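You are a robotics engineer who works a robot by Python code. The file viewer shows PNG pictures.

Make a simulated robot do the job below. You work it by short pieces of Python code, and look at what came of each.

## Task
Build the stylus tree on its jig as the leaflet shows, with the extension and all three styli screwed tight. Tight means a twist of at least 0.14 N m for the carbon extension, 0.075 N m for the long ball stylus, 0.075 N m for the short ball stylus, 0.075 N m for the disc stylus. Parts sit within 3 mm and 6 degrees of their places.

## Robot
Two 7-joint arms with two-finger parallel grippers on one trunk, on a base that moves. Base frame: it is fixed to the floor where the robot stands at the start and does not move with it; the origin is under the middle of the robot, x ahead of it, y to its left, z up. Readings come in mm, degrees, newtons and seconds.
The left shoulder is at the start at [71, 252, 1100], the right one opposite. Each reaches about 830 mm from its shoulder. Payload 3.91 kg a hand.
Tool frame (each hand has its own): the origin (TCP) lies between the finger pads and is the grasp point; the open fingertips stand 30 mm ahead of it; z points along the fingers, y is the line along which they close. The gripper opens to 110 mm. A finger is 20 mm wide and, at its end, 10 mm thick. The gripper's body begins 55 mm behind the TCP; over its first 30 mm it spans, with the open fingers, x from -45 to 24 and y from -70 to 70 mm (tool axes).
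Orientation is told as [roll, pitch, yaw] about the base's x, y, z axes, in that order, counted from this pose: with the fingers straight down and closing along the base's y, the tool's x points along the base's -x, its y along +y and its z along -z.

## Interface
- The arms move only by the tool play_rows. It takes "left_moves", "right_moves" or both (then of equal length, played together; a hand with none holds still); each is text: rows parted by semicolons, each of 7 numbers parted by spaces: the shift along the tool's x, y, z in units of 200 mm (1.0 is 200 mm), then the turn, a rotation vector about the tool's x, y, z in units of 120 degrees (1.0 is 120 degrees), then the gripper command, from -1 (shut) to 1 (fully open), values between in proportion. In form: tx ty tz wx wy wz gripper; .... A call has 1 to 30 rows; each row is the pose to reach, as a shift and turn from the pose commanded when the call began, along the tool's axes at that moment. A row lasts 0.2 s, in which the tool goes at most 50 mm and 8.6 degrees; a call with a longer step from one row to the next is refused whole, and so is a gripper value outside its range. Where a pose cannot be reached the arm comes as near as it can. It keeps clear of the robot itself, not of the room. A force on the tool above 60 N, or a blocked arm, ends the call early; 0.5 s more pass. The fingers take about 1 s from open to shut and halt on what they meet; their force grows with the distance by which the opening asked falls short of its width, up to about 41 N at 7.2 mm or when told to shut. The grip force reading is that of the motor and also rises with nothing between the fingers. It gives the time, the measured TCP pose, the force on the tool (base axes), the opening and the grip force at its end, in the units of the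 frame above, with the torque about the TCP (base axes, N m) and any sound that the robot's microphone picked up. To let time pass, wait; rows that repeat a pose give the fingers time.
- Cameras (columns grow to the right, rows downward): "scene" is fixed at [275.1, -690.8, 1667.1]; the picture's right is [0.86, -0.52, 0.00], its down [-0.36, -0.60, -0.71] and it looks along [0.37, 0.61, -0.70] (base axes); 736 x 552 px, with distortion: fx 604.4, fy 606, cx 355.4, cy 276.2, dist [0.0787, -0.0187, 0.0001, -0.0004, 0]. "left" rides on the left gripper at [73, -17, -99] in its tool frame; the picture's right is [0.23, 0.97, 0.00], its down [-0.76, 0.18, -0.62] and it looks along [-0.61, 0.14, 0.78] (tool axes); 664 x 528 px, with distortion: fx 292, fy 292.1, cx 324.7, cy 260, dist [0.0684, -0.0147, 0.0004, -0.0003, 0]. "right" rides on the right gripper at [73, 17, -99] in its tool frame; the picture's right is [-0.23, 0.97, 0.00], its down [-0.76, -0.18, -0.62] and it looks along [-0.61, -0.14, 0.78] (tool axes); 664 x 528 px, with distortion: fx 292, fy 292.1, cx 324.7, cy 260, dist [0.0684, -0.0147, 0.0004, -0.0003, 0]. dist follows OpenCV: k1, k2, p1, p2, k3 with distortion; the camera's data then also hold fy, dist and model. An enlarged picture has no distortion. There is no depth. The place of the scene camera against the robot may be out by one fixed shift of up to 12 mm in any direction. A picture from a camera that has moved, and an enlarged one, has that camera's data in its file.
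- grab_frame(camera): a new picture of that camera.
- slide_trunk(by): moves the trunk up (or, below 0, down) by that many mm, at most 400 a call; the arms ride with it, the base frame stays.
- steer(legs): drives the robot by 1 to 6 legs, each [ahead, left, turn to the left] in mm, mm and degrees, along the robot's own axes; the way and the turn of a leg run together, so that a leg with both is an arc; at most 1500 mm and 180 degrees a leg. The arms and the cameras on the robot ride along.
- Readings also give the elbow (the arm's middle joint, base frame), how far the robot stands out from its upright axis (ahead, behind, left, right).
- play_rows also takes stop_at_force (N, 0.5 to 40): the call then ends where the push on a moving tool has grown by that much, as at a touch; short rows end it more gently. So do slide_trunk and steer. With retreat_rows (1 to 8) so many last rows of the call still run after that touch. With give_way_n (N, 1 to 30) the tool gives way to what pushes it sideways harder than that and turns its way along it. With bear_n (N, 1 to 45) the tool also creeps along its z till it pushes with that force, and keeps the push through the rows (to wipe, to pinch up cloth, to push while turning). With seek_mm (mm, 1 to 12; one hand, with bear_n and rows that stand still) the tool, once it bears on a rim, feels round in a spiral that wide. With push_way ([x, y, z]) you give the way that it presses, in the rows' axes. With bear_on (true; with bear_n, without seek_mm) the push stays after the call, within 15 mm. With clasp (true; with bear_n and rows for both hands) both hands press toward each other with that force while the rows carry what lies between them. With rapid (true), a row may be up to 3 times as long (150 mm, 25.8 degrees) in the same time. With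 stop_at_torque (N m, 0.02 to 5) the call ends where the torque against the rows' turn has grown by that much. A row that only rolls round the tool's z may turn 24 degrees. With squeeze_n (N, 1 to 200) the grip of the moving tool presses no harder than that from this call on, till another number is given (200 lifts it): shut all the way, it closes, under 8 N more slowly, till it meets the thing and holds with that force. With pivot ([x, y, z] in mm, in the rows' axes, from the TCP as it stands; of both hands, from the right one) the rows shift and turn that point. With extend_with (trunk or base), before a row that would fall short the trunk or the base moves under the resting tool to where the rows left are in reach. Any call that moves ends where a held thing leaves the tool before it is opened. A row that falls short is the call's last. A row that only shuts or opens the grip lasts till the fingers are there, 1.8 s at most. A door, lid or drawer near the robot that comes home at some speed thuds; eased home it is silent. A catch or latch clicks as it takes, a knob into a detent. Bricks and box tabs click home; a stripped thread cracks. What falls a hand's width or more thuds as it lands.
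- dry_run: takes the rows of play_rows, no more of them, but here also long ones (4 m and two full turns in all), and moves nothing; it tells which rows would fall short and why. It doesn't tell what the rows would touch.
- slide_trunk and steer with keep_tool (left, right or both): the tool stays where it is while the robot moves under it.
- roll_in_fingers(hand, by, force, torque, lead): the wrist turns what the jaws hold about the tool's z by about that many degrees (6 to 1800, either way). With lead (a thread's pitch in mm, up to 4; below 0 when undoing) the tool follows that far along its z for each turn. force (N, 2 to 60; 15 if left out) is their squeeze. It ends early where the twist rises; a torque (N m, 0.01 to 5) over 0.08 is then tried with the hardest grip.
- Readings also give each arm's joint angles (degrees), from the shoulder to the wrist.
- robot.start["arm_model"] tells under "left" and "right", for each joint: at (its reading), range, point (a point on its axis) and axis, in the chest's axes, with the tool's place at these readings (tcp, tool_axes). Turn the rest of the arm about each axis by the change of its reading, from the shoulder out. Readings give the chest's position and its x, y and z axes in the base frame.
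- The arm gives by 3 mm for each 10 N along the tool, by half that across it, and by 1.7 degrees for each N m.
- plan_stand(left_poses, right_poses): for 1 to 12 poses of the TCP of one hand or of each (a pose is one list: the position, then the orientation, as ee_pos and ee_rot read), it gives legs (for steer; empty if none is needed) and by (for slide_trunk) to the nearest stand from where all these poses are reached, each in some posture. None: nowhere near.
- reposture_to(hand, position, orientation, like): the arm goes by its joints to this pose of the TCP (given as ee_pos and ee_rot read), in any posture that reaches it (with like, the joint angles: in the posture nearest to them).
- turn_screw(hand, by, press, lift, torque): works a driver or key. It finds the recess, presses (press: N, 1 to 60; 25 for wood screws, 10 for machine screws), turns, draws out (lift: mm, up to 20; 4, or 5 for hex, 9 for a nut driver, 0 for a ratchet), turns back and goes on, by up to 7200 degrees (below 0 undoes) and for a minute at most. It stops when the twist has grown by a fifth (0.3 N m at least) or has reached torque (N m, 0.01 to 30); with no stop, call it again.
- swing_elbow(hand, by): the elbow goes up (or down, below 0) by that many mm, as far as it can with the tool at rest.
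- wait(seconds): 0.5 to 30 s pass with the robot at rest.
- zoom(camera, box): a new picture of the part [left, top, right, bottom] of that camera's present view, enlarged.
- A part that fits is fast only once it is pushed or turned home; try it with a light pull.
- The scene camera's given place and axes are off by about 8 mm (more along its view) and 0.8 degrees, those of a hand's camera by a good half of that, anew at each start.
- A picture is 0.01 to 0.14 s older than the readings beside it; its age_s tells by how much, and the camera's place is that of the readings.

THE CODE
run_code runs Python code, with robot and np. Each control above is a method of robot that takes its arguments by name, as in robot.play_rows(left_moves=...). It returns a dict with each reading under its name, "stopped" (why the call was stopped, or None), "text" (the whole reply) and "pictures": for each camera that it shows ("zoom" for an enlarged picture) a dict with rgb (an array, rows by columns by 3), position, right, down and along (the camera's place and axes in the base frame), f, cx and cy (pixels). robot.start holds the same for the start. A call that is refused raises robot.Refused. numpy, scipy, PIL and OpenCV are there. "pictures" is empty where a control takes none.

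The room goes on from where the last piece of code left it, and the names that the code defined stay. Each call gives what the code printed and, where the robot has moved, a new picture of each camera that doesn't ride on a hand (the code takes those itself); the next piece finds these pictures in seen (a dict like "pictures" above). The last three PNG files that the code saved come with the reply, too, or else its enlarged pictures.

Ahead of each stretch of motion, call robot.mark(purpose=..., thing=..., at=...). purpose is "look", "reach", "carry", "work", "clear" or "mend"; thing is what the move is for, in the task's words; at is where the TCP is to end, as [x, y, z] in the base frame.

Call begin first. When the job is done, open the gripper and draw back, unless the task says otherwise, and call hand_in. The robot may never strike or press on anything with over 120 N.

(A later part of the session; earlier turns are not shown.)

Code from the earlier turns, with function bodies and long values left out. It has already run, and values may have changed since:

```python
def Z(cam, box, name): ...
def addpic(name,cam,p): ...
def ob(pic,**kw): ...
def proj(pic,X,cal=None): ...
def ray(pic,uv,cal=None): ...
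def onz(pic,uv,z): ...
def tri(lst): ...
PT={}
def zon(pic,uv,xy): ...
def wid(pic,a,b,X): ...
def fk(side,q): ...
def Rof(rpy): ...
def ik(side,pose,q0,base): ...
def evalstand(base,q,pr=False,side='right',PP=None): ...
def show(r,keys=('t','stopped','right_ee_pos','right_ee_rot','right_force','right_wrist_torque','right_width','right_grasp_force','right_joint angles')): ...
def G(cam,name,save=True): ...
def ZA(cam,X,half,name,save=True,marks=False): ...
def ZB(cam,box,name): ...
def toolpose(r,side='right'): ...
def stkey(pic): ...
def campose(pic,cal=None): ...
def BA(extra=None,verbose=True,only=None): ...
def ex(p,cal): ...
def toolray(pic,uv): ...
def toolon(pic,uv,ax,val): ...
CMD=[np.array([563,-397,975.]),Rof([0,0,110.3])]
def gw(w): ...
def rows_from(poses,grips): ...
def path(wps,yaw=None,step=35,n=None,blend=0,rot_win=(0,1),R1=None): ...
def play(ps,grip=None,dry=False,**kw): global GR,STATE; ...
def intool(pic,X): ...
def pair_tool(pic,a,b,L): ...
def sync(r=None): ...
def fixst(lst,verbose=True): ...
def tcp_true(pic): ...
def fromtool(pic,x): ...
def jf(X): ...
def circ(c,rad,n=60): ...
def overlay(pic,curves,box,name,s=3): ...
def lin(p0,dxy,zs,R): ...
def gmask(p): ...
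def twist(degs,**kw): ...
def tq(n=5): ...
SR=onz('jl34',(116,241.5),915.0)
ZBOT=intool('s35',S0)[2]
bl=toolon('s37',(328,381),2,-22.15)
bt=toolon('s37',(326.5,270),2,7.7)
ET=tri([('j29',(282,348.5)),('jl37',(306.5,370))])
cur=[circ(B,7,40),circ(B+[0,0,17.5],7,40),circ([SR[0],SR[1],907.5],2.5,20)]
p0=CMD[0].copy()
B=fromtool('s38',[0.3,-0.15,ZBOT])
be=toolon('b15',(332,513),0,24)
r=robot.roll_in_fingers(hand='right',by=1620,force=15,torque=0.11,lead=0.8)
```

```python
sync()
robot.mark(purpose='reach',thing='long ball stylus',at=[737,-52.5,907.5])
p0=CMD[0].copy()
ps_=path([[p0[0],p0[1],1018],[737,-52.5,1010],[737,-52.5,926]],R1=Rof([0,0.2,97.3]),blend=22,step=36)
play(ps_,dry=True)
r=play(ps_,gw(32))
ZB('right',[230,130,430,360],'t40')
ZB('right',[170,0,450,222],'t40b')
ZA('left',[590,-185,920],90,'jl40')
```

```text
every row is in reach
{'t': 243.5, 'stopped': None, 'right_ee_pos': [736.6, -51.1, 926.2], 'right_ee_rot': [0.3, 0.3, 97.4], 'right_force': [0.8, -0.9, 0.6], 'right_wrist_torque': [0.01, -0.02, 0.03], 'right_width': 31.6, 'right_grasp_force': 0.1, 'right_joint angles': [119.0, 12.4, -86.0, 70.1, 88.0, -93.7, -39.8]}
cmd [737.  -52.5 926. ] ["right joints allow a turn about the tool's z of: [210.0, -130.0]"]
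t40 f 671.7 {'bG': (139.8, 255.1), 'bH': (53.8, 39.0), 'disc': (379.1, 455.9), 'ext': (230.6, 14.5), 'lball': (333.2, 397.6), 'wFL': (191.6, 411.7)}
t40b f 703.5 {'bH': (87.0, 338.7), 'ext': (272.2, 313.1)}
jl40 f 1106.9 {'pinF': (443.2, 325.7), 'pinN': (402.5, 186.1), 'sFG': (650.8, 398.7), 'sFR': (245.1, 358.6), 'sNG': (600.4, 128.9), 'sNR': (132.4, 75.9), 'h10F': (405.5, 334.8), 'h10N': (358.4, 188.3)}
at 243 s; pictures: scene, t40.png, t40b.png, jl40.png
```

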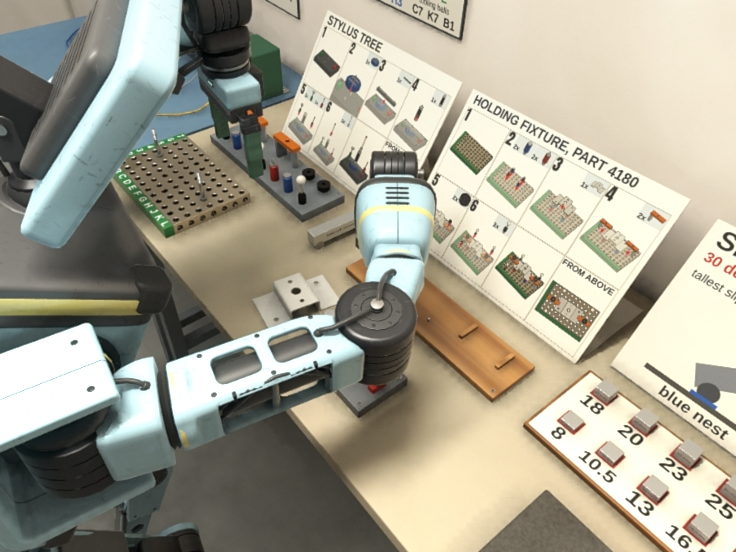

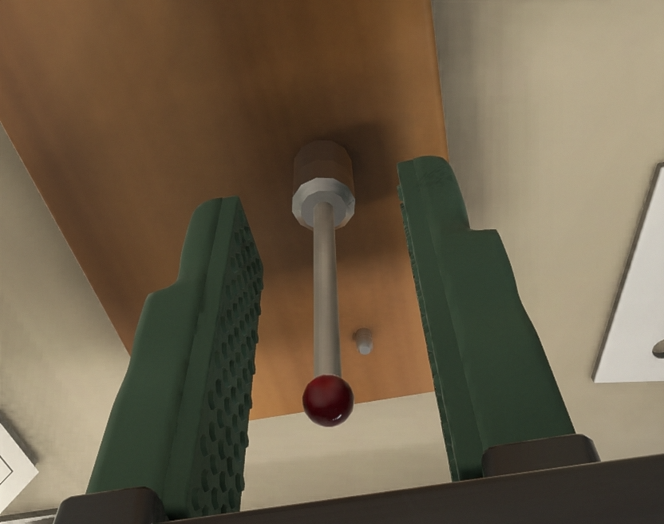

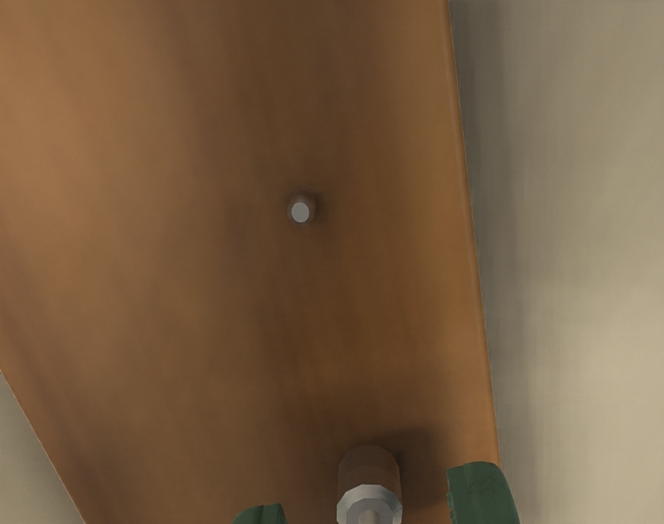

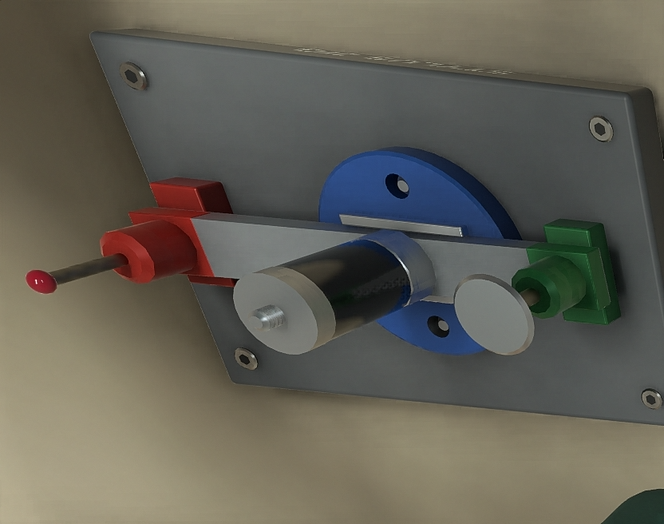

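```python
pegE=np.r_[PT['ext'][:2],PT['peg'][2]]; pegD=np.r_[PT['disc'][:2],PT['peg'][2]]
fixst([('t40','lball',(328,401)),('t40',pegD,(365,349)),('t40b',pegE,(300.5,212))])
tt,e=tcp_true('t40'); print(tt,e,intool('t40',PT['lball']),onz('t40',(323.5,208),899.7))
fixst([('jl40','sNG',(601,128.5)),('jl40','sFG',(651,399)),('jl40','sNR',(132,76)),('jl40','sFR',(245,358.5))])
ET=onz('jl40',(259,320.5),974.9); print(ET)
d=np.r_[PT['lball'][:2],908.5]-tt; print(d)
assert np.abs(d[:2]).max()<4
r=play(path([CMD[0]+d*[1,1,.4],CMD[0]+d],n=5,R1=Rof([-0.2,0.0,97.3])),stop_at_force=5)
ZB('right',[230,130,430,360],'t41')
ZB('right',[170,0,450,222],'t41b')
```

```text
station [-0.83 -0.39 -0.26  0.05  0.06  0.01] res [-0.57 -0.54  0.72  1.08  0.29 -0.1 ]
[735.76 -54.23 925.27] [ 0.19  0.18 97.14] [  0.39  -0.51 -29.26] [736.31 -55.05 899.7 ]
station [-0.2  -0.27 -0.4   0.01  0.01 -0.  ] res [-0.33  0.22  0.06 -0.25  0.23 -0.26  0.01  0.21]
[ 588.84 -167.4   974.9 ]
[  0.65  -0.22 -16.77]
{'t': 244.8, 'stopped': None, 'right_ee_pos': [738.0, -52.8, 909.2], 'right_ee_rot': [-0.1, -0.1, 97.5], 'right_force': [-0.2, 0.4, 1.2], 'right_wrist_torque': [0.0, -0.01, 0.03], 'right_width': 31.6, 'right_grasp_force': 0.1, 'right_joint angles': [117.4, 12.7, -86.3, 70.3, 86.8, -92.0, -40.0]}
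cmd [737.65 -52.72 909.23] ["right joints allow a turn about the tool's z of: [210.0, -130.0]"]
t41 f 671.7 {'bG': (120.9, 302.4), 'bH': (21.0, 72.0), 'disc': (381.8, 520.2), 'ext': (204.1, 78.9), 'lball': (330.3, 498.2), 'wFL': (181.9, 454.2)}
t41b f 703.5 {'bH': (52.7, 373.3), 'ext': (244.4, 380.6)}
at 245 s; pictures: scene, t41.png, t41b.png
```

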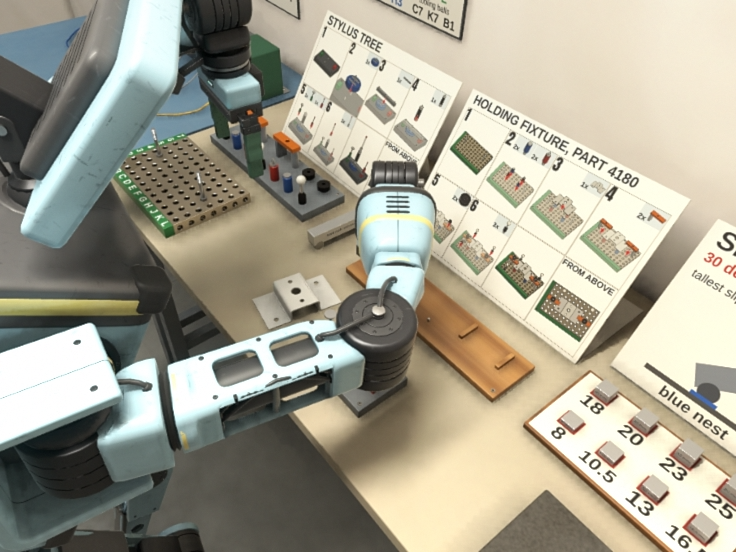

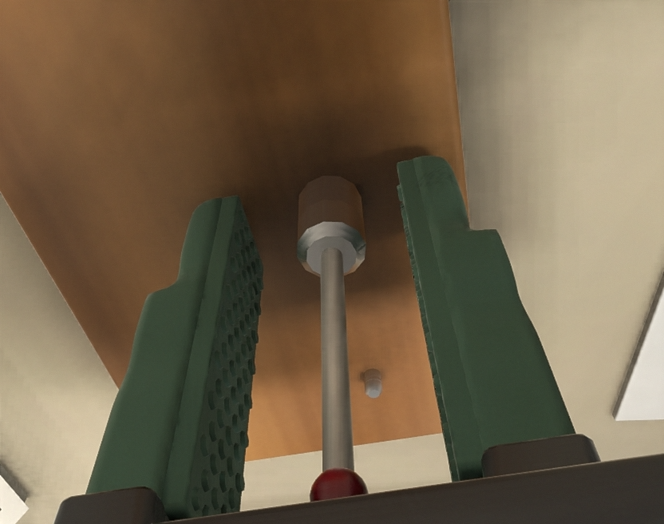

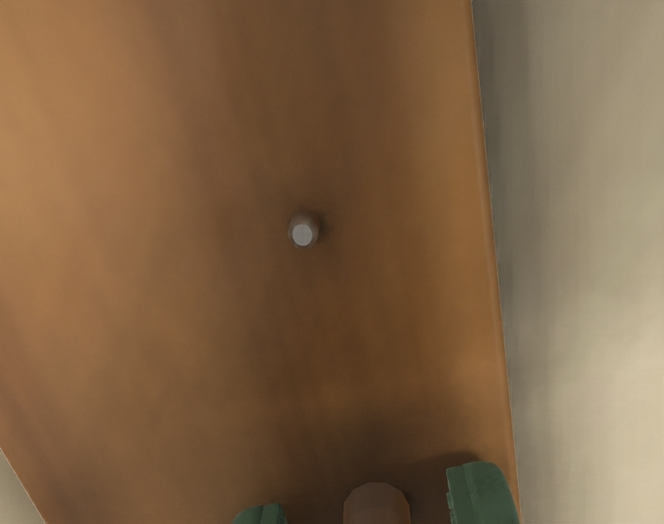

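```python
fixst([('t41','lball',(338.5,496)),('t41',pegD,(373.5,392.5)),('t41b',pegE,(302.5,235))])
L0=np.r_[736.35,-54.7,879.6]
tt,e=tcp_true('t41'); print(tt,e,intool('t41',L0)); off=CMD[0]-tt; print(off)
assert np.abs(intool('t41',L0)[:2]).max()<1.2
ZBOT=intool('t41',L0)[2]
r=play([tuple(CMD)],-1,squeeze_n=200)
ZB('right',[230,130,430,360],'t42')
assert 11<r['right_width']<15
robot.mark(purpose='carry',thing='long ball stylus onto the extension',at=[589.5,-165.6,1000])
p0=CMD[0].copy()
r=play(path([p0+[0,0,11]],n=4),stop_at_force=12)
assert r['stopped'] is None
h=np.array([ET[0]+off[0]-0.8,ET[1]+off[1]-0.2,974.9+ZBOT+7])
r=play(path([p0+[0,0,75],h+[20,15,14],h+[0,0,12],h],R1=Rof([-0.1,0.1,97.3]),blend=25,step=25))
if r['stopped']: sync()
ZB('right',[230,100,430,330],'t43')
ZB('right',[190,20,450,226],'j43')
ZA('left',[589,-168,945],85,'jl43')
```

```text
station [ 1.01 -0.78  0.77  0.03  0.05  0.01] res [-0.68 -0.17  0.93  0.61  0.14 -0.17]
[736.97 -54.9  908.98] [-0.06 -0.15 97.14] [-0.2   0.62 29.38]
[0.68 2.18 0.25]
{'t': 245.6, 'stopped': None, 'right_ee_pos': [737.8, -52.8, 909.1], 'right_ee_rot': [-0.1, -0.1, 97.5], 'right_force': [-0.8, -0.7, -0.6], 'right_wrist_torque': [-0.03, 0.02, 0.0], 'right_width': 12.9, 'right_grasp_force': 41.1, 'right_joint angles': [117.4, 12.7, -86.3, 70.3, 86.8, -92.0, -40.0]}
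cmd [737.65 -52.72 909.23] ["right joints allow a turn about the tool's z of: [210.0, -130.0]"]
t42 f 671.7 {'bG': (120.0, 302.3), 'bH': (19.9, 71.8), 'disc': (381.1, 520.1), 'ext': (202.4, 78.2), 'lball': (329.2, 498.0), 'wFL': (181.2, 454.3)}
{'t': 246.7, 'stopped': None, 'right_ee_pos': [737.1, -52.1, 920.8], 'right_ee_rot': [-0.1, -0.2, 97.5], 'right_force': [0.3, -0.8, -0.1], 'right_wrist_torque': [0.01, -0.01, 0.0], 'right_width': 12.9, 'right_grasp_force': 40.7, 'right_joint angles': [118.2, 12.7, -85.7, 70.4, 87.3, -93.1, -39.9]}
cmd [737.65 -52.72 920.23] ["right joints allow a turn about the tool's z of: [210.0, -130.0]"]
{'t': 250.4, 'stopped': None, 'right_ee_pos': [587.8, -163.8, 1012.4], 'right_ee_rot': [-0.1, 0.2, 97.5], 'right_force': [0.1, 0.1, 0.0], 'right_wrist_torque': [0.01, -0.03, 0.0], 'right_width': 12.9, 'right_grasp_force': 41.2, 'right_joint angles': [127.4, 41.0, -81.4, 115.0, 101.1, -100.0, -22.1]}
cmd [ 588.71 -165.42 1011.28] ["right joints allow a turn about the tool's z of: [200.0, -150.0]"]
t43 f 674.1 {'pinF': (252.6, 137.4), 'pinN': (374.7, 109.5), 'sFG': (248.5, 289.4), 'sNG': (453.3, 249.6), 'h10F': (252.6, 155.0), 'h10N': (384.5, 123.7)}
j43 f 755.9 {'pinF': (268.2, 352.0), 'pinN': (405.1, 320.8), 'sFG': (263.5, 522.5), 'sFR': (102.7, 55.3), 'sNG': (493.2, 477.9), 'h10F': (268.1, 371.8), 'h10N': (416.1, 336.7)}
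jl43 f 1169.9 {'pinF': (450.2, 296.5), 'pinN': (407.1, 148.9), 'sFR': (240.6, 331.4), 'sNG': (616.5, 88.4), 'sNR': (121.4, 32.4), 'h10F': (410.2, 306.1), 'h10N': (360.4, 151.2)}
at 250 s; pictures: scene, t43.png, j43.png, jl43.png
```

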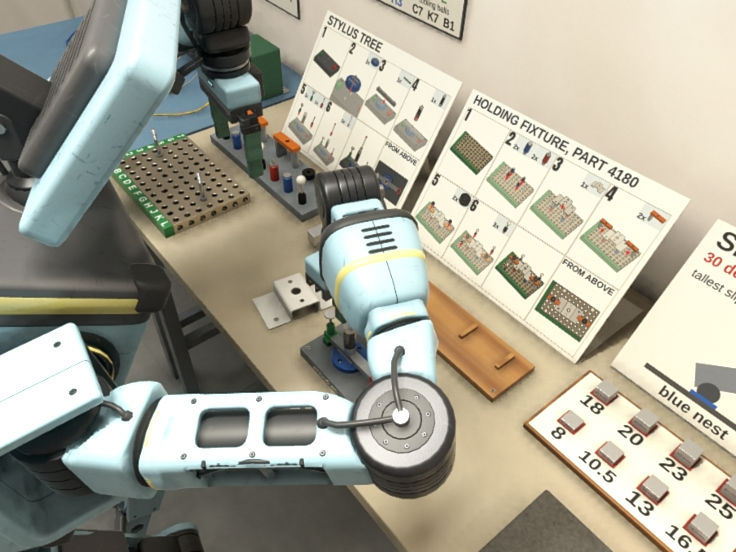

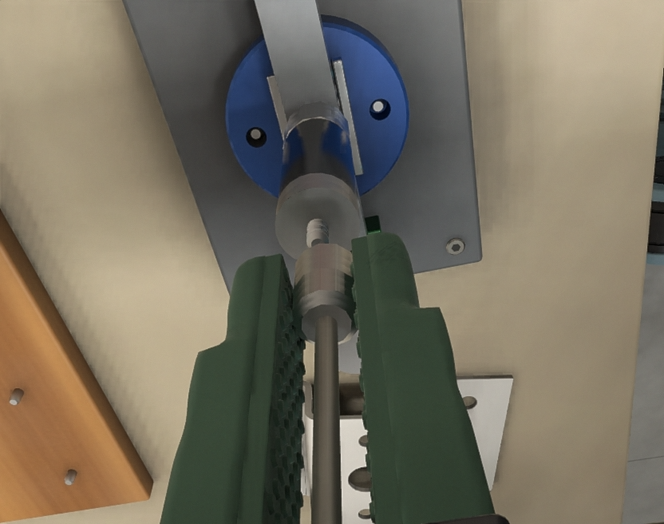

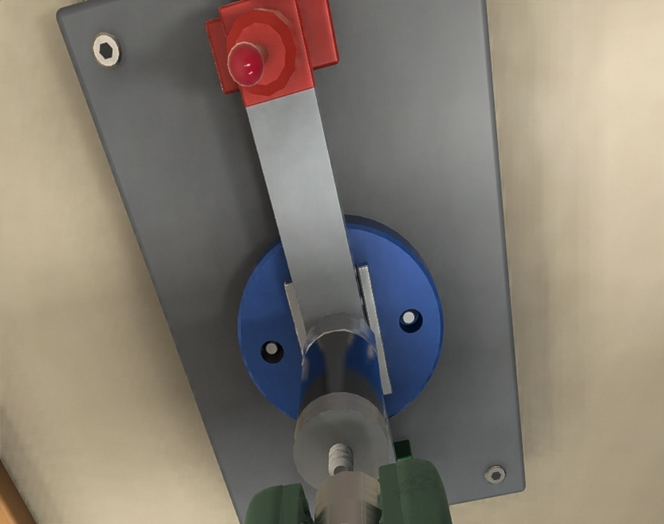

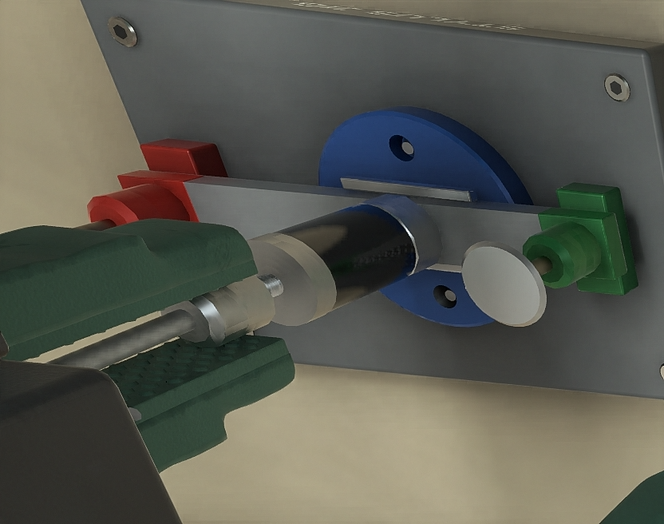

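```python
ZB('right',[272,150,382,237],'t43z'); ZA('left',[589,-167,980],50,'jl43z')
fixst([('t43','sNG',(455.5,246)),('j43','sFR',(106,50.5)),('j43','pinF',(271.5,348)),('j43','pinN',(408.5,317.5)),('j43','sNG',(495.5,474.5))])
fixst([('jl43','sNG',(617,88)),('jl43','sNR',(121,32)),('jl43','pinN',(407.5,148.5)),('jl43','pinF',(450.5,296))])
print(tcp_true('t43'))
bt=toolon('t43',(325.5,323),2,ZBOT-20.1); print(bt)
B=fromtool('t43',[bt[0],bt[1],ZBOT]); print(B,B-ET)
cur=[circ(B,7,40),circ(B+[0,0,17.5],7,40),circ([ET[0],ET[1],967.6],2.5,20),circ([ET[0],ET[1],967.6],10,50)]
overlay('jl43z',cur,[200,150,480,370],'o1.png',3); overlay('t43z',cur,[180,80,480,500],'o2.png',2)
```

```text
t43z f 1767.8 {'pinF': (142.0, 70.0), 'sFG': (131.2, 468.8), 'h10F': (141.9, 116.3), 'h10N': (487.9, 34.3)}
jl43z f 1973.1 {'pinN': (607.7, 14.1), 'sFR': (327.0, 321.7), 'h10F': (613.0, 279.2), 'h10N': (529.0, 17.9)}
station [ 0.89  0.65  0.62  0.04 -0.01 -0.  ] res [ 0.11  0.63  0.2   0.1  -0.36  0.17 -0.35 -0.62  0.29  0.04]
station [-0.24 -0.31 -0.47  0.02  0.01 -0.01] res [-0.23 -0.06  0.42 -0.15 -0.17 -0.02 -0.08  0.15]
(array([ 587.47, -165.47, 1011.92]), array([-0.07,  0.26, 97.13]))
[-0.2  -0.48  9.28]
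[ 587.98 -165.34  982.54] [-0.86  2.06  7.64]
at 250 s; pictures: jl43z.png, o1.png, o2.png
```

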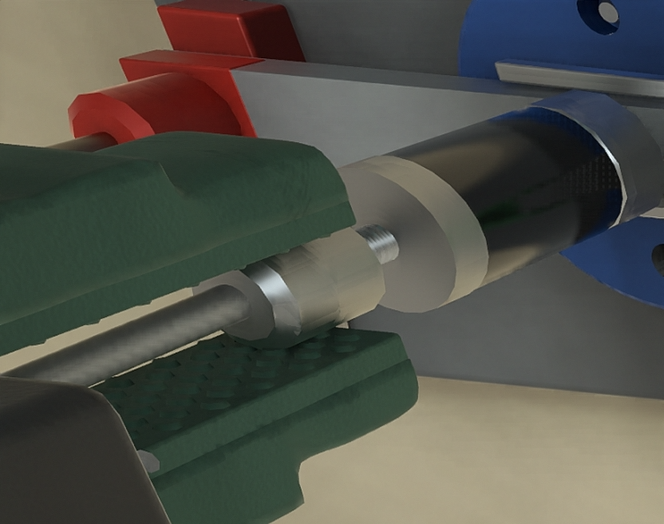

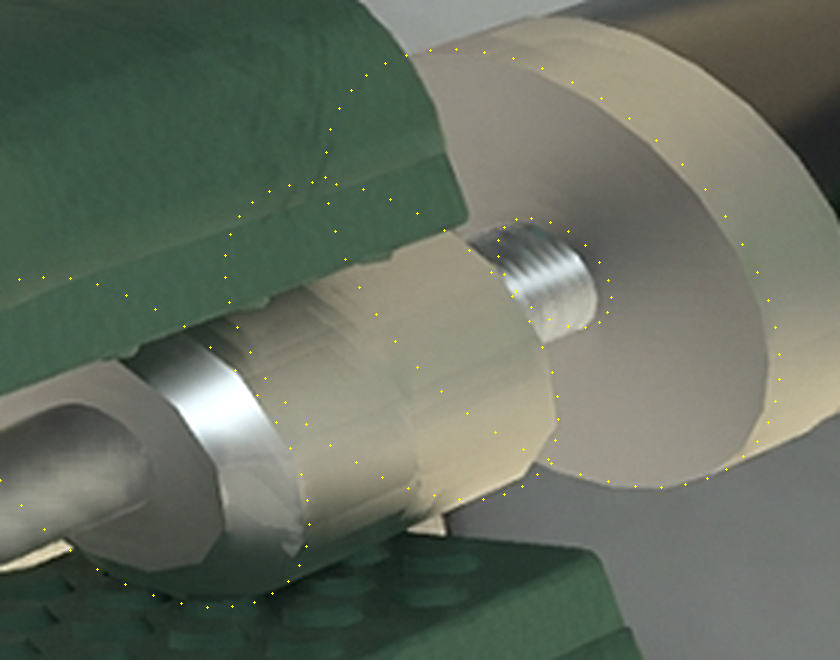

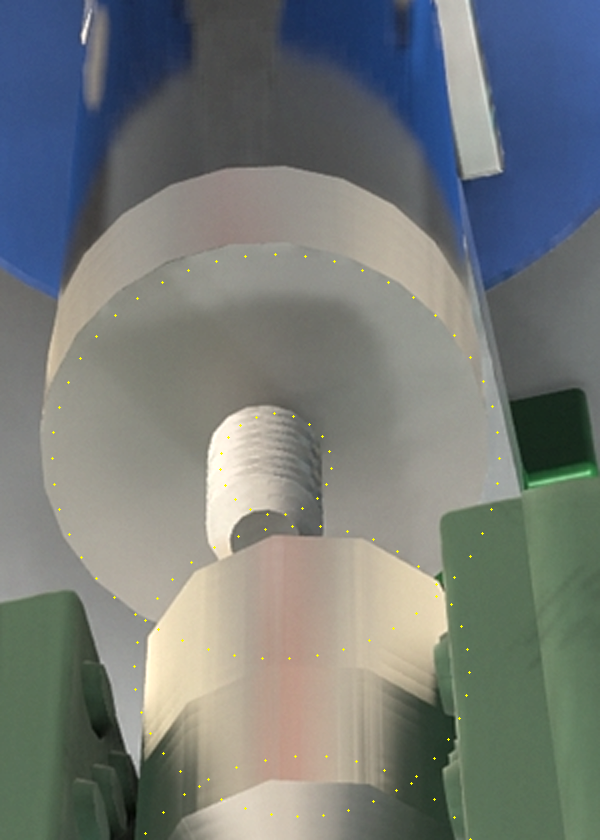

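```python
ET=np.array([589.3,-168.0,974.9])
r=play(path([CMD[0]+[1.5,-2.7,-5]],n=3))
ZB('right',[190,20,450,226],'j44')
ZB('right',[272,150,382,237],'t44z'); ZA('left',[589,-167,980],50,'jl44z')
```

```text
{'t': 251.5, 'stopped': None, 'right_ee_pos': [589.9, -168.3, 1005.9], 'right_ee_rot': [-0.1, 0.2, 97.5], 'right_force': [0.1, -0.2, -0.3], 'right_wrist_torque': [-0.01, 0.01, 0.03], 'right_width': 12.9, 'right_grasp_force': 41.3, 'right_joint angles': [126.7, 41.6, -81.6, 115.1, 100.3, -99.7, -22.7]}
cmd [ 590.21 -168.12 1006.28] ["right joints allow a turn about the tool's z of: [200.0, -150.0]"]
j44 f 755.9 {'pinF': (273.5, 369.6), 'pinN': (411.4, 338.8), 'sFR': (107.8, 74.1), 'sNG': (498.8, 493.7), 'h10F': (273.9, 391.0), 'h10N': (423.1, 356.3)}
t44z f 1767.8 {'pinF': (154.4, 111.3), 'pinN': (477.1, 39.0), 'sFG': (141.1, 504.6), 'h10F': (155.5, 161.3), 'h10N': (504.4, 80.1)}
jl44z f 1973.1 {'pinN': (607.2, 14.0), 'sFR': (326.4, 321.9), 'h10F': (612.6, 279.3), 'h10N': (528.4, 17.9)}
at 251 s; pictures: scene, j44.png, t44z.png, jl44z.png
```

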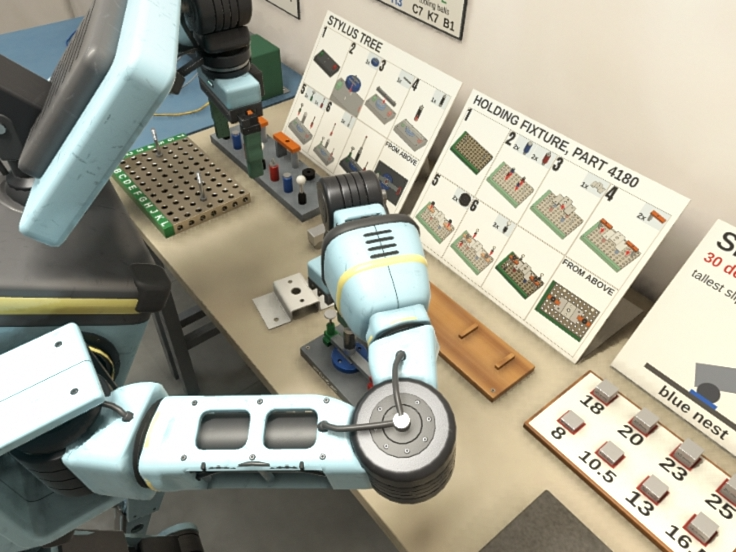

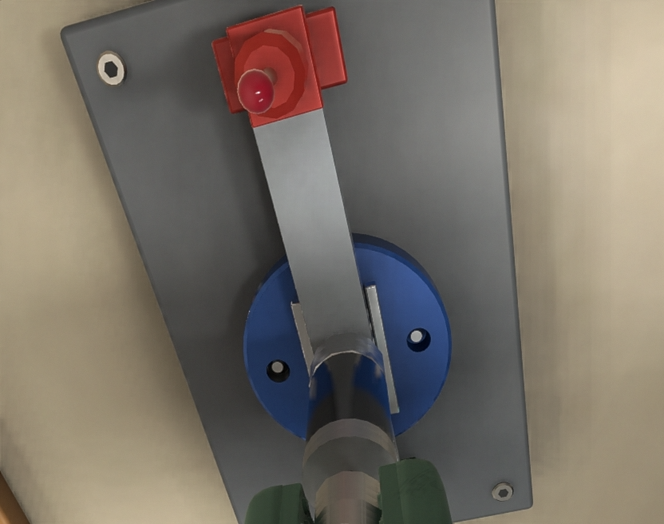

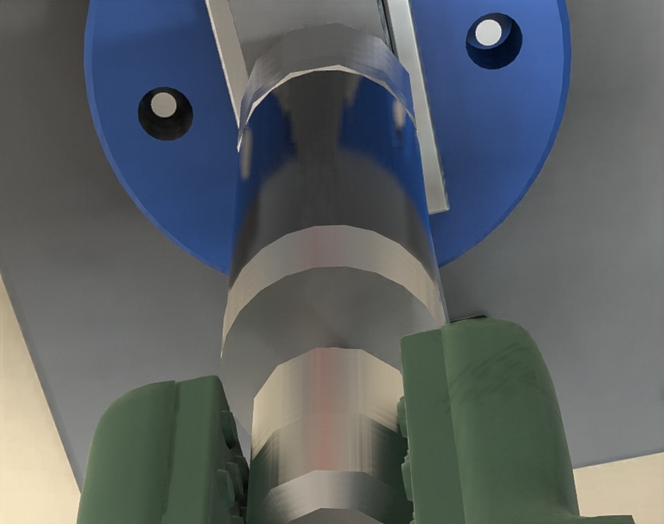

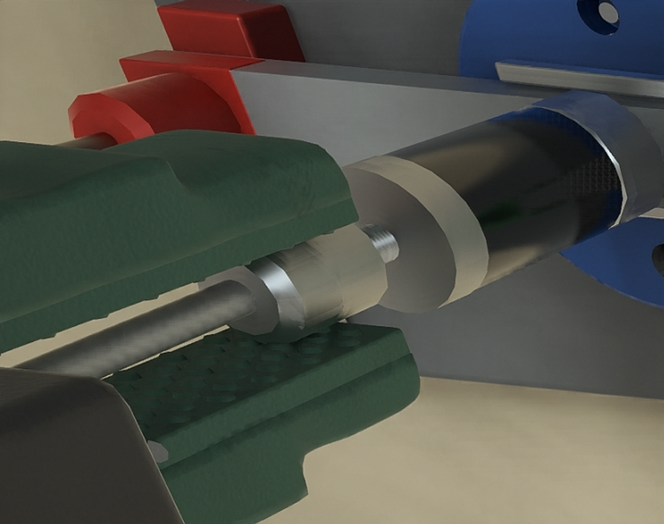

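```python
fixst([('j44','sFR',(111,69)),('t44z','pinF',(163.5,104.5)),('t44z','pinN',(488,32.5)),('j44','sNG',(502.5,492))])
LB=[-0.3,-0.25,ZBOT]
B=fromtool('j44',LB); print(tcp_true('j44'),B,B-ET); dxy=-(B-ET)[:2]
assert np.abs(dxy).max()<1.2
p0=CMD[0].copy()
r=play(lin(p0,dxy,[0.8,2,3,4,5,6,7,8,9,10],CMD[1]),stop_at_force=3)
ZB('right',[190,20,450,226],'j45')
ZB('right',[272,150,382,237],'t45z'); ZA('left',[589,-167,980],50,'jl45z')
```

```text
station [ 1.18  0.79 -0.52  0.02 -0.03  0.01] res [ 0.48  0.08 -0.21  0.35 -0.28 -0.29  0.46 -0.16]
(array([ 589.2 , -169.1 , 1006.25]), array([-0.03,  0.18, 97.18])) [ 589.44 -168.87  976.87] [ 0.14 -0.87  1.97]
{'t': 253.8, 'stopped': "stopped in row 9 (right hand): the force on the tool changed by as much as was asked; the commanded pose now lies on the row's line, as far along as the tool got", 'right_ee_pos': [589.4, -167.8, 999.5], 'right_ee_rot': [-0.2, 0.2, 97.5], 'right_force': [0.1, -0.3, -0.2], 'right_wrist_torque': [0.06, -0.01, -0.01], 'right_width': 12.9, 'right_grasp_force': 41.0, 'right_joint angles': [125.9, 41.7, -81.9, 115.5, 99.4, -99.1, -22.6]}
cmd [ 590.07 -167.25  996.28] ["right joints allow a turn about the tool's z of: [200.0, -150.0]", "stopped in row 9 (right hand): the force on the tool changed by as much as was asked; the commanded pose now lies on the row's line, as far along as the tool got"]
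j45 f 755.9 {'pinF': (275.2, 373.4), 'pinN': (417.8, 341.5), 'sFR': (103.1, 66.9), 'sNG': (506.9, 500.4), 'h10F': (275.6, 395.9), 'h10N': (430.3, 360.1)}
t45z f 1767.8 {'pinF': (158.4, 120.0), 'pinN': (492.1, 45.6), 'sFG': (144.5, 522.0), 'h10F': (159.5, 172.7), 'h10N': (521.3, 89.0)}
jl45z f 1997.3 {'pinN': (612.1, 12.9), 'sFR': (327.6, 324.5), 'h10F': (617.4, 281.4), 'h10N': (532.4, 16.8)}
at 254 s; pictures: scene, j45.png, t45z.png, jl45z.png
```

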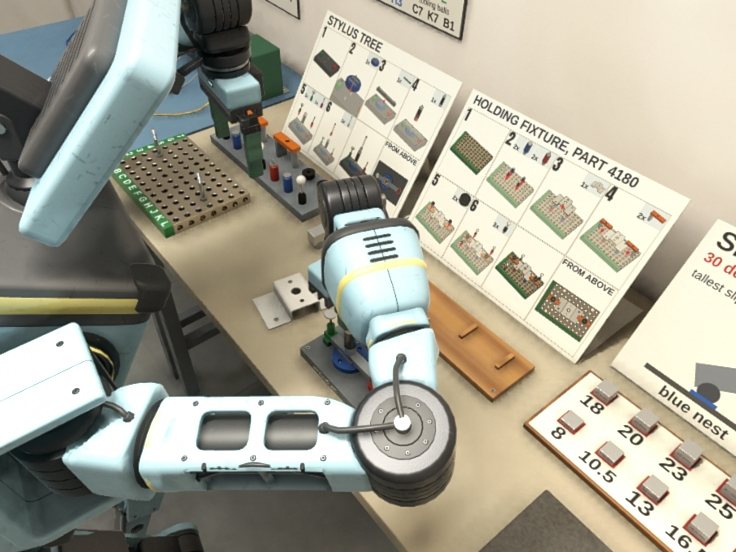

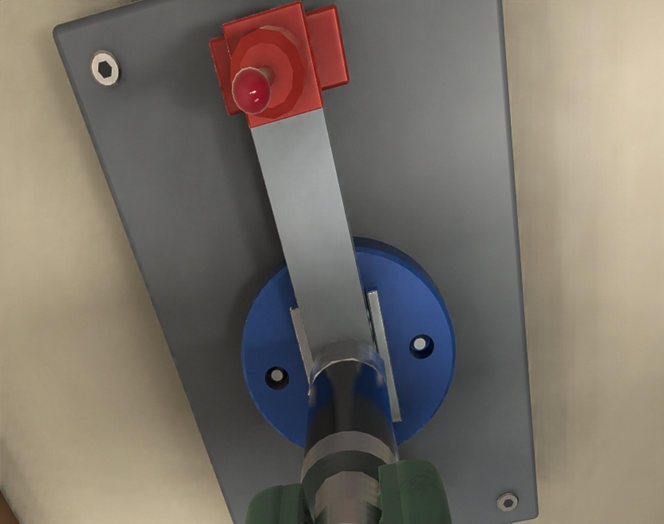

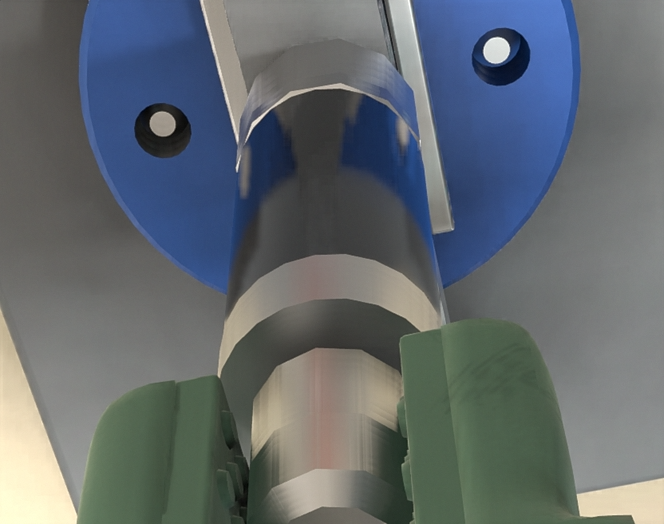

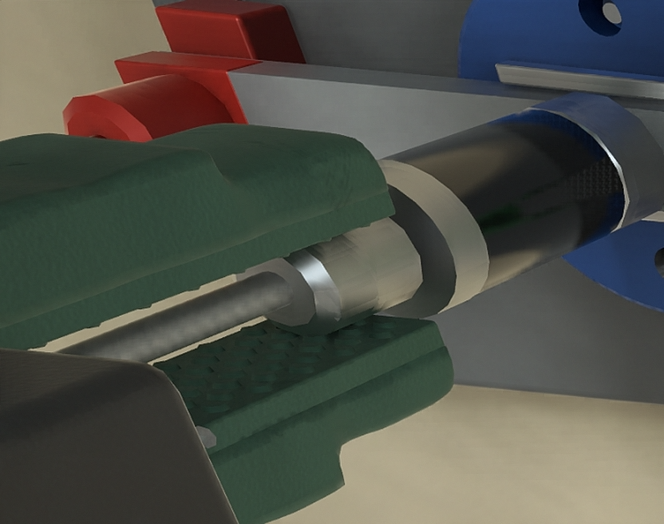

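```python
fixst([('j45','sFR',(105,69)),('t45z','pinF',(162.5,124)),('t45z','pinN',(496.5,50.5)),('j45','sNG',(508,502.5))])
B=fromtool('j45',LB); print(tcp_true('j45'),B,B-ET)
assert np.linalg.norm((B-ET)[:2])<0.9 and B[2]<971.3
robot.mark(purpose='work',thing='long ball stylus screwed tight',at=[589.4,-167.8,997])
r=robot.roll_in_fingers(hand='right',by=1620,force=15,torque=0.11,lead=0.8); STATE=r; show(r); print(r['text'][-160:])
ZB('right',[190,20,450,226],'j46')
ZB('right',[272,150,382,237],'t46z'); ZA('left',[589,-168,945],85,'jl46')
```

```text
station [ 0.42 -0.38 -0.4  -0.01 -0.01  0.02] res [ 0.22 -0.03 -0.11  0.39 -0.17 -0.27  0.36 -0.36]
(array([ 589.4 , -168.73,  998.93]), array([-0.16,  0.17, 97.15])) [ 589.71 -168.48  969.55] [ 0.41 -0.48 -5.35]
{'t': 304.1, 'stopped': 'the twist at the wrist rose to the torque asked for', 'right_ee_pos': [590.0, -168.1, 997.9], 'right_ee_rot': [-0.5, 0.2, 82.2], 'right_force': [0.2, 0.2, 0.0], 'right_wrist_torque': [0.01, 0.0, -0.01], 'right_width': 23.0, 'right_grasp_force': 0.0, 'right_joint angles': [106.2, 36.1, -58.2, 115.6, 89.6, -116.3, -5.9]}
-0.0002, -0.4933], [0.0003, 1.0, 0.0], [0.4933, -0.0001, 0.8699]]
fingers rolled: 1092.0
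strokes: 9
stopped: the twist at the wrist rose to the torque asked for
j46 f 755.9 {'pinF': (289.2, 398.9), 'pinN': (420.3, 331.2), 'sFR': (60.5, 158.8), 'sNG': (558.7, 466.1), 'h10F': (288.4, 422.0), 'h10N': (430.5, 347.9)}
t46z f 1767.8 {'pinF': (191.2, 179.6), 'pinN': (497.8, 21.3), 'h10F': (189.4, 233.6), 'h10N': (521.8, 60.4)}
jl46 f 1169.9 {'pinF': (450.0, 296.5), 'pinN': (406.9, 148.9), 'sFR': (240.3, 331.4), 'sNG': (616.3, 88.3), 'sNR': (121.0, 32.3), 'h10F': (410.0, 306.2), 'h10N': (360.1, 151.2)}
at 304 s; pictures: scene, j46.png, t46z.png, jl46.png
```

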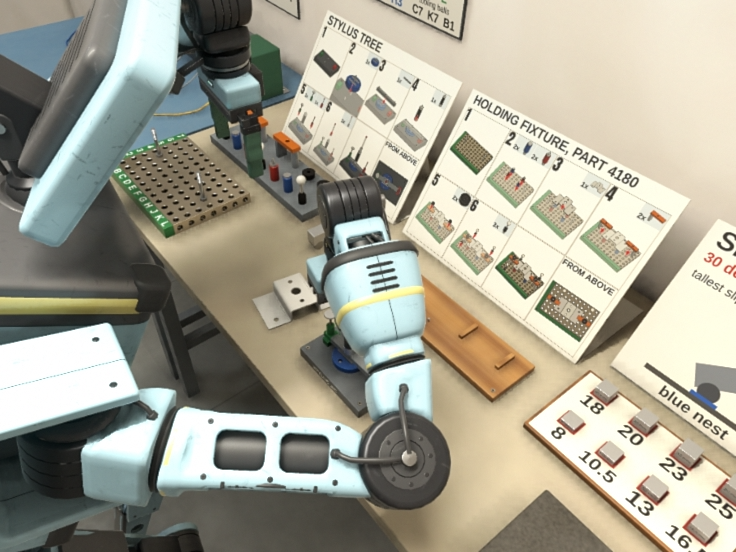

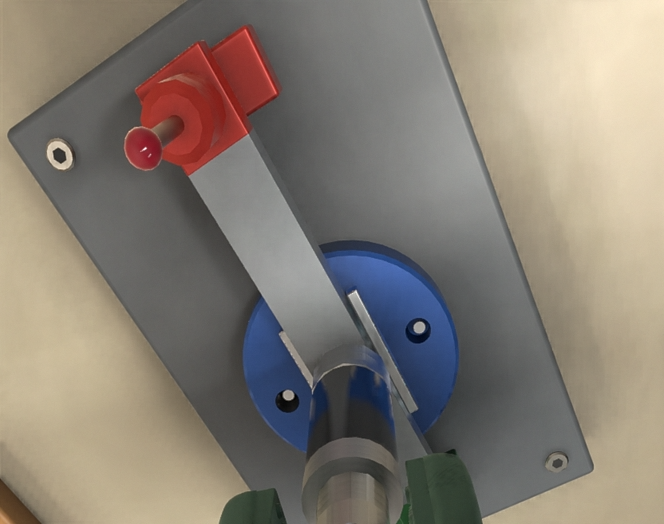

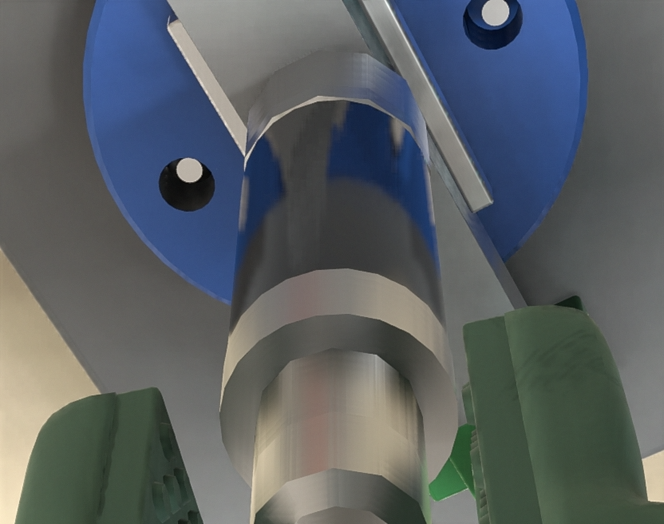

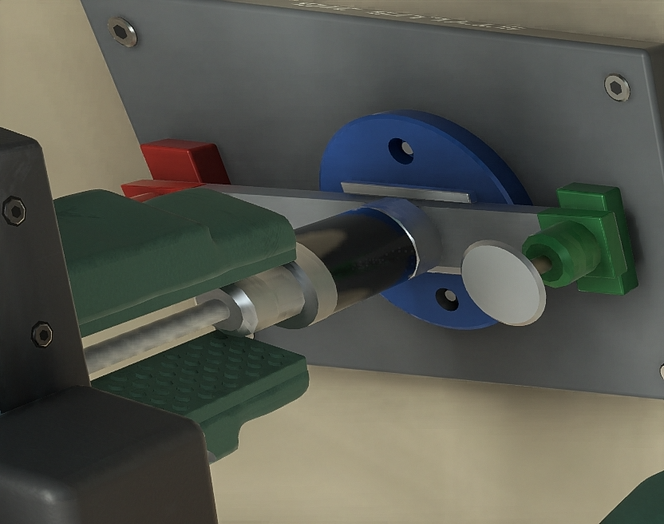

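```python
fixst([('j46','sFR',(60,154.5)),('t46z','pinF',(189,169.5)),('t46z','pinN',(495,12)),('j46','sNG',(557,462.5))])
fixst([('jl46','sNG',(617,88)),('jl46','sNR',(121,32)),('jl46','pinN',(407.5,148.5)),('jl46','pinF',(450.5,296))])
JC=(PT['pinN']+PT['pinF'])/2; a=np.arctan2(*(PT['sFR']+PT['sFG']-PT['sNR']-PT['sNG'])[1::-1]); print(np.degrees(a))
ex_=np.array([np.cos(a),np.sin(a),0]); ey_=np.array([-ex_[1],ex_[0],0])
def jf(X): return np.round([(X-JC)@ex_,(X-JC)@ey_,X[2]],2)
print('short ball now',jf(onz('j46',(143,148),957.4)),'before',jf(onz('j45',(251,91),957.4)))
print('holes',jf(onz('t46z',(187,183.5),897.5)),jf(onz('t46z',(492.5,20),897.5)))
print('disc',jf(onz('jl46',(501,285),951.7)))
print(tcp_true('j46'),jf(tcp_true('j46')[0]))
```

```text
station [-0.01  0.67  1.09  0.02 -0.01  0.03] res [-0.01 -0.01 -0.02  0.48 -0.07 -0.32  0.31 -0.14]
station [-0.29 -0.32 -0.42  0.02  0.01 -0.01] res [-0.22 -0.09  0.4  -0.13 -0.17 -0.02 -0.07  0.17]
6.996488650486058
short ball now [  2.66 -67.21 957.4 ] before [  0.73 -67.58 957.4 ]
holes [ 20.29   0.48 897.5 ] [-19.54  -0.26 897.5 ]
disc [ -1.51  48.14 951.7 ]
(array([ 589.94, -168.52,  996.9 ]), array([-0.47,  0.33, 81.91])) [  0.08  -0.3  996.9 ]
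at 304 s; pictures: none, as the robot has not moved
```

```python
sync()
robot.mark(purpose='work',thing='long ball stylus checked tight, tree squared on its jig',at=[590,-168,998])
r=play([tuple(CMD)],-1,squeeze_n=200)
r=twist([3.0])
tq(4)
ZB('right',[190,20,450,226],'j47')
ZB('right',[272,150,382,237],'t47z'); ZA('left',[589,-168,945],85,'jl47')
```

```text
{'t': 304.7, 'stopped': None, 'right_ee_pos': [589.9, -168.1, 997.9], 'right_ee_rot': [-0.5, 0.2, 82.2], 'right_force': [-0.6, 0.2, 0.8], 'right_wrist_torque': [-0.02, 0.04, 0.0], 'right_width': 12.6, 'right_grasp_force': 40.6, 'right_joint angles': [106.2, 36.1, -58.2, 115.6, 89.6, -116.3, -5.9]}
cmd [ 590.  -168.1  997.9] ["right joints allow a turn about the tool's z of: [170.0, -160.0]"]
{'t': 305.3, 'stopped': None, 'right_ee_pos': [589.8, -168.1, 997.9], 'right_ee_rot': [-0.6, 0.3, 79.3], 'right_force': [0.4, 0.0, 0.4], 'right_wrist_torque': [-0.05, -0.03, 0.15], 'right_width': 12.6, 'right_grasp_force': 41.1, 'right_joint angles': [107.5, 36.7, -59.7, 115.6, 90.4, -115.2, -3.1]}
cmd [ 590.  -168.1  997.9] ["right joints allow a turn about the tool's z of: [170.0, -160.0]"]
tz [0.15, 0.07, 0.12, 0.09, 0.05] mean [-0.012, -0.008, 0.096]
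j47 f 755.9 {'pinF': (289.1, 397.6), 'pinN': (415.5, 323.8), 'sFR': (54.0, 173.3), 'sNG': (562.4, 452.0), 'h10F': (288.0, 420.3), 'h10N': (424.8, 339.6)}
t47z f 1767.8 {'pinF': (191.1, 176.8), 'pinN': (486.5, 4.1), 'h10F': (188.4, 229.7), 'h10N': (508.3, 41.1)}
jl47 f 1162.2 {'pinF': (449.9, 297.4), 'pinN': (407.1, 150.6), 'sFR': (241.6, 332.0), 'sNG': (615.1, 90.5), 'sNR': (123.2, 34.8), 'h10F': (410.2, 306.9), 'h10N': (360.8, 152.9)}
at 307 s; pictures: scene, j47.png, t47z.png, jl47.png
```

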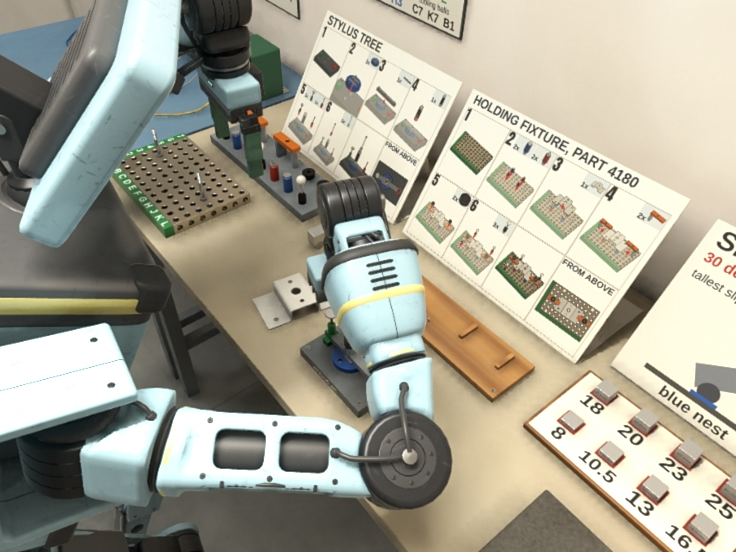

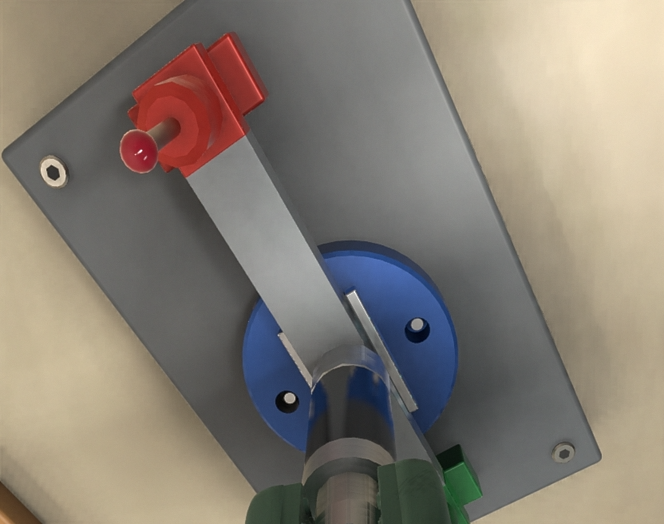

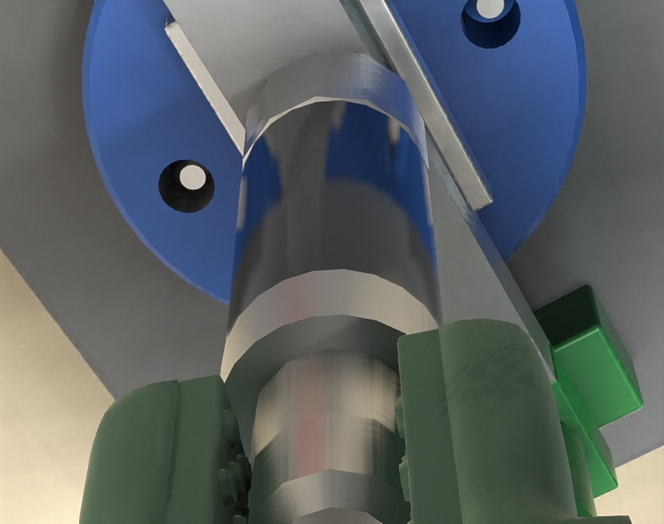

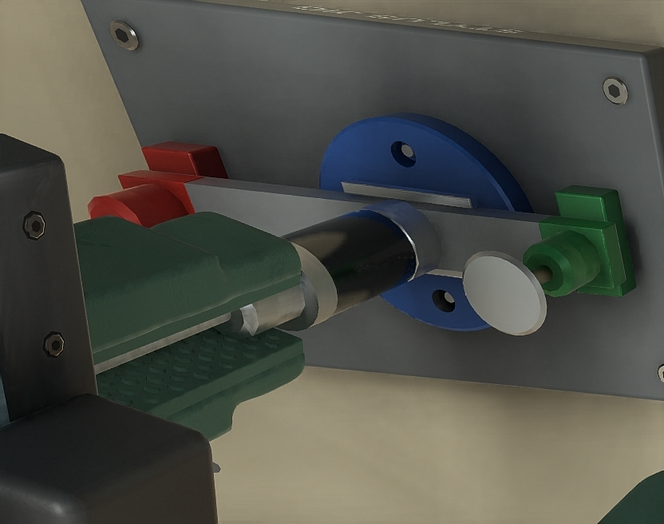

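```python
robot.mark(purpose='clear',thing='finished stylus tree',at=[545,-345,1115])
r=play([tuple(CMD)],gw(44))
p0=CMD[0].copy()
ps_=path([[p0[0],p0[1],1112],[545,-345,1115]],blend=25,step=34)
play(ps_,dry=True)
r=play(ps_,gw(80))
ZA('left',[589,-168,965],100,'fl')
ZA('scene',[589,-168,950],75,'fs')
G('right','fr');
```

```text
{'t': 307.9, 'stopped': None, 'right_ee_pos': [589.8, -168.1, 997.9], 'right_ee_rot': [-0.5, 0.3, 79.3], 'right_force': [-0.2, 0.1, 0.4], 'right_wrist_torque': [-0.02, -0.01, 0.0], 'right_width': 43.5, 'right_grasp_force': 0.0, 'right_joint angles': [107.5, 36.6, -59.7, 115.6, 90.4, -115.2, -3.0]}
cmd [ 590.  -168.1  997.9] ["right joints allow a turn about the tool's z of: [170.0, -160.0]"]
every row is in reach
{'t': 310.8, 'stopped': None, 'right_ee_pos': [544.8, -343.3, 1114.3], 'right_ee_rot': [-0.5, 0.3, 79.3], 'right_force': [-0.3, 0.0, 0.2], 'right_wrist_torque': [0.05, 0.02, 0.0], 'right_width': 79.6, 'right_grasp_force': 0.2, 'right_joint angles': [142.2, 67.2, -79.1, 114.8, 112.2, -114.3, -26.1]}
cmd [ 545. -345. 1115.] ["right joints allow a turn about the tool's z of: [200.0, -140.0]"]
fl f 994.1 {'pinF': (399.6, 278.9), 'pinN': (362.9, 153.4), 'sFG': (586.3, 344.6), 'sFR': (221.3, 308.6), 'sNG': (540.9, 101.9), 'sNR': (119.9, 54.3), 'wNR': (77.7, 517.9), 'h10F': (365.6, 287.1), 'h10N': (323.2, 155.3)}
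fs f 2969.9 {'bH': (725.3, 34.9), 'pinF': (419.7, 356.5), 'pinN': (323.2, 416.6), 'sFG': (355.3, 235.2), 'sFR': (614.9, 487.1), 'sNG': (166.0, 346.9), 'h10F': (418.6, 324.8), 'h10N': (321.1, 386.6)}
at 311 s; pictures: scene, fl.png, fs.png, fr.png
```

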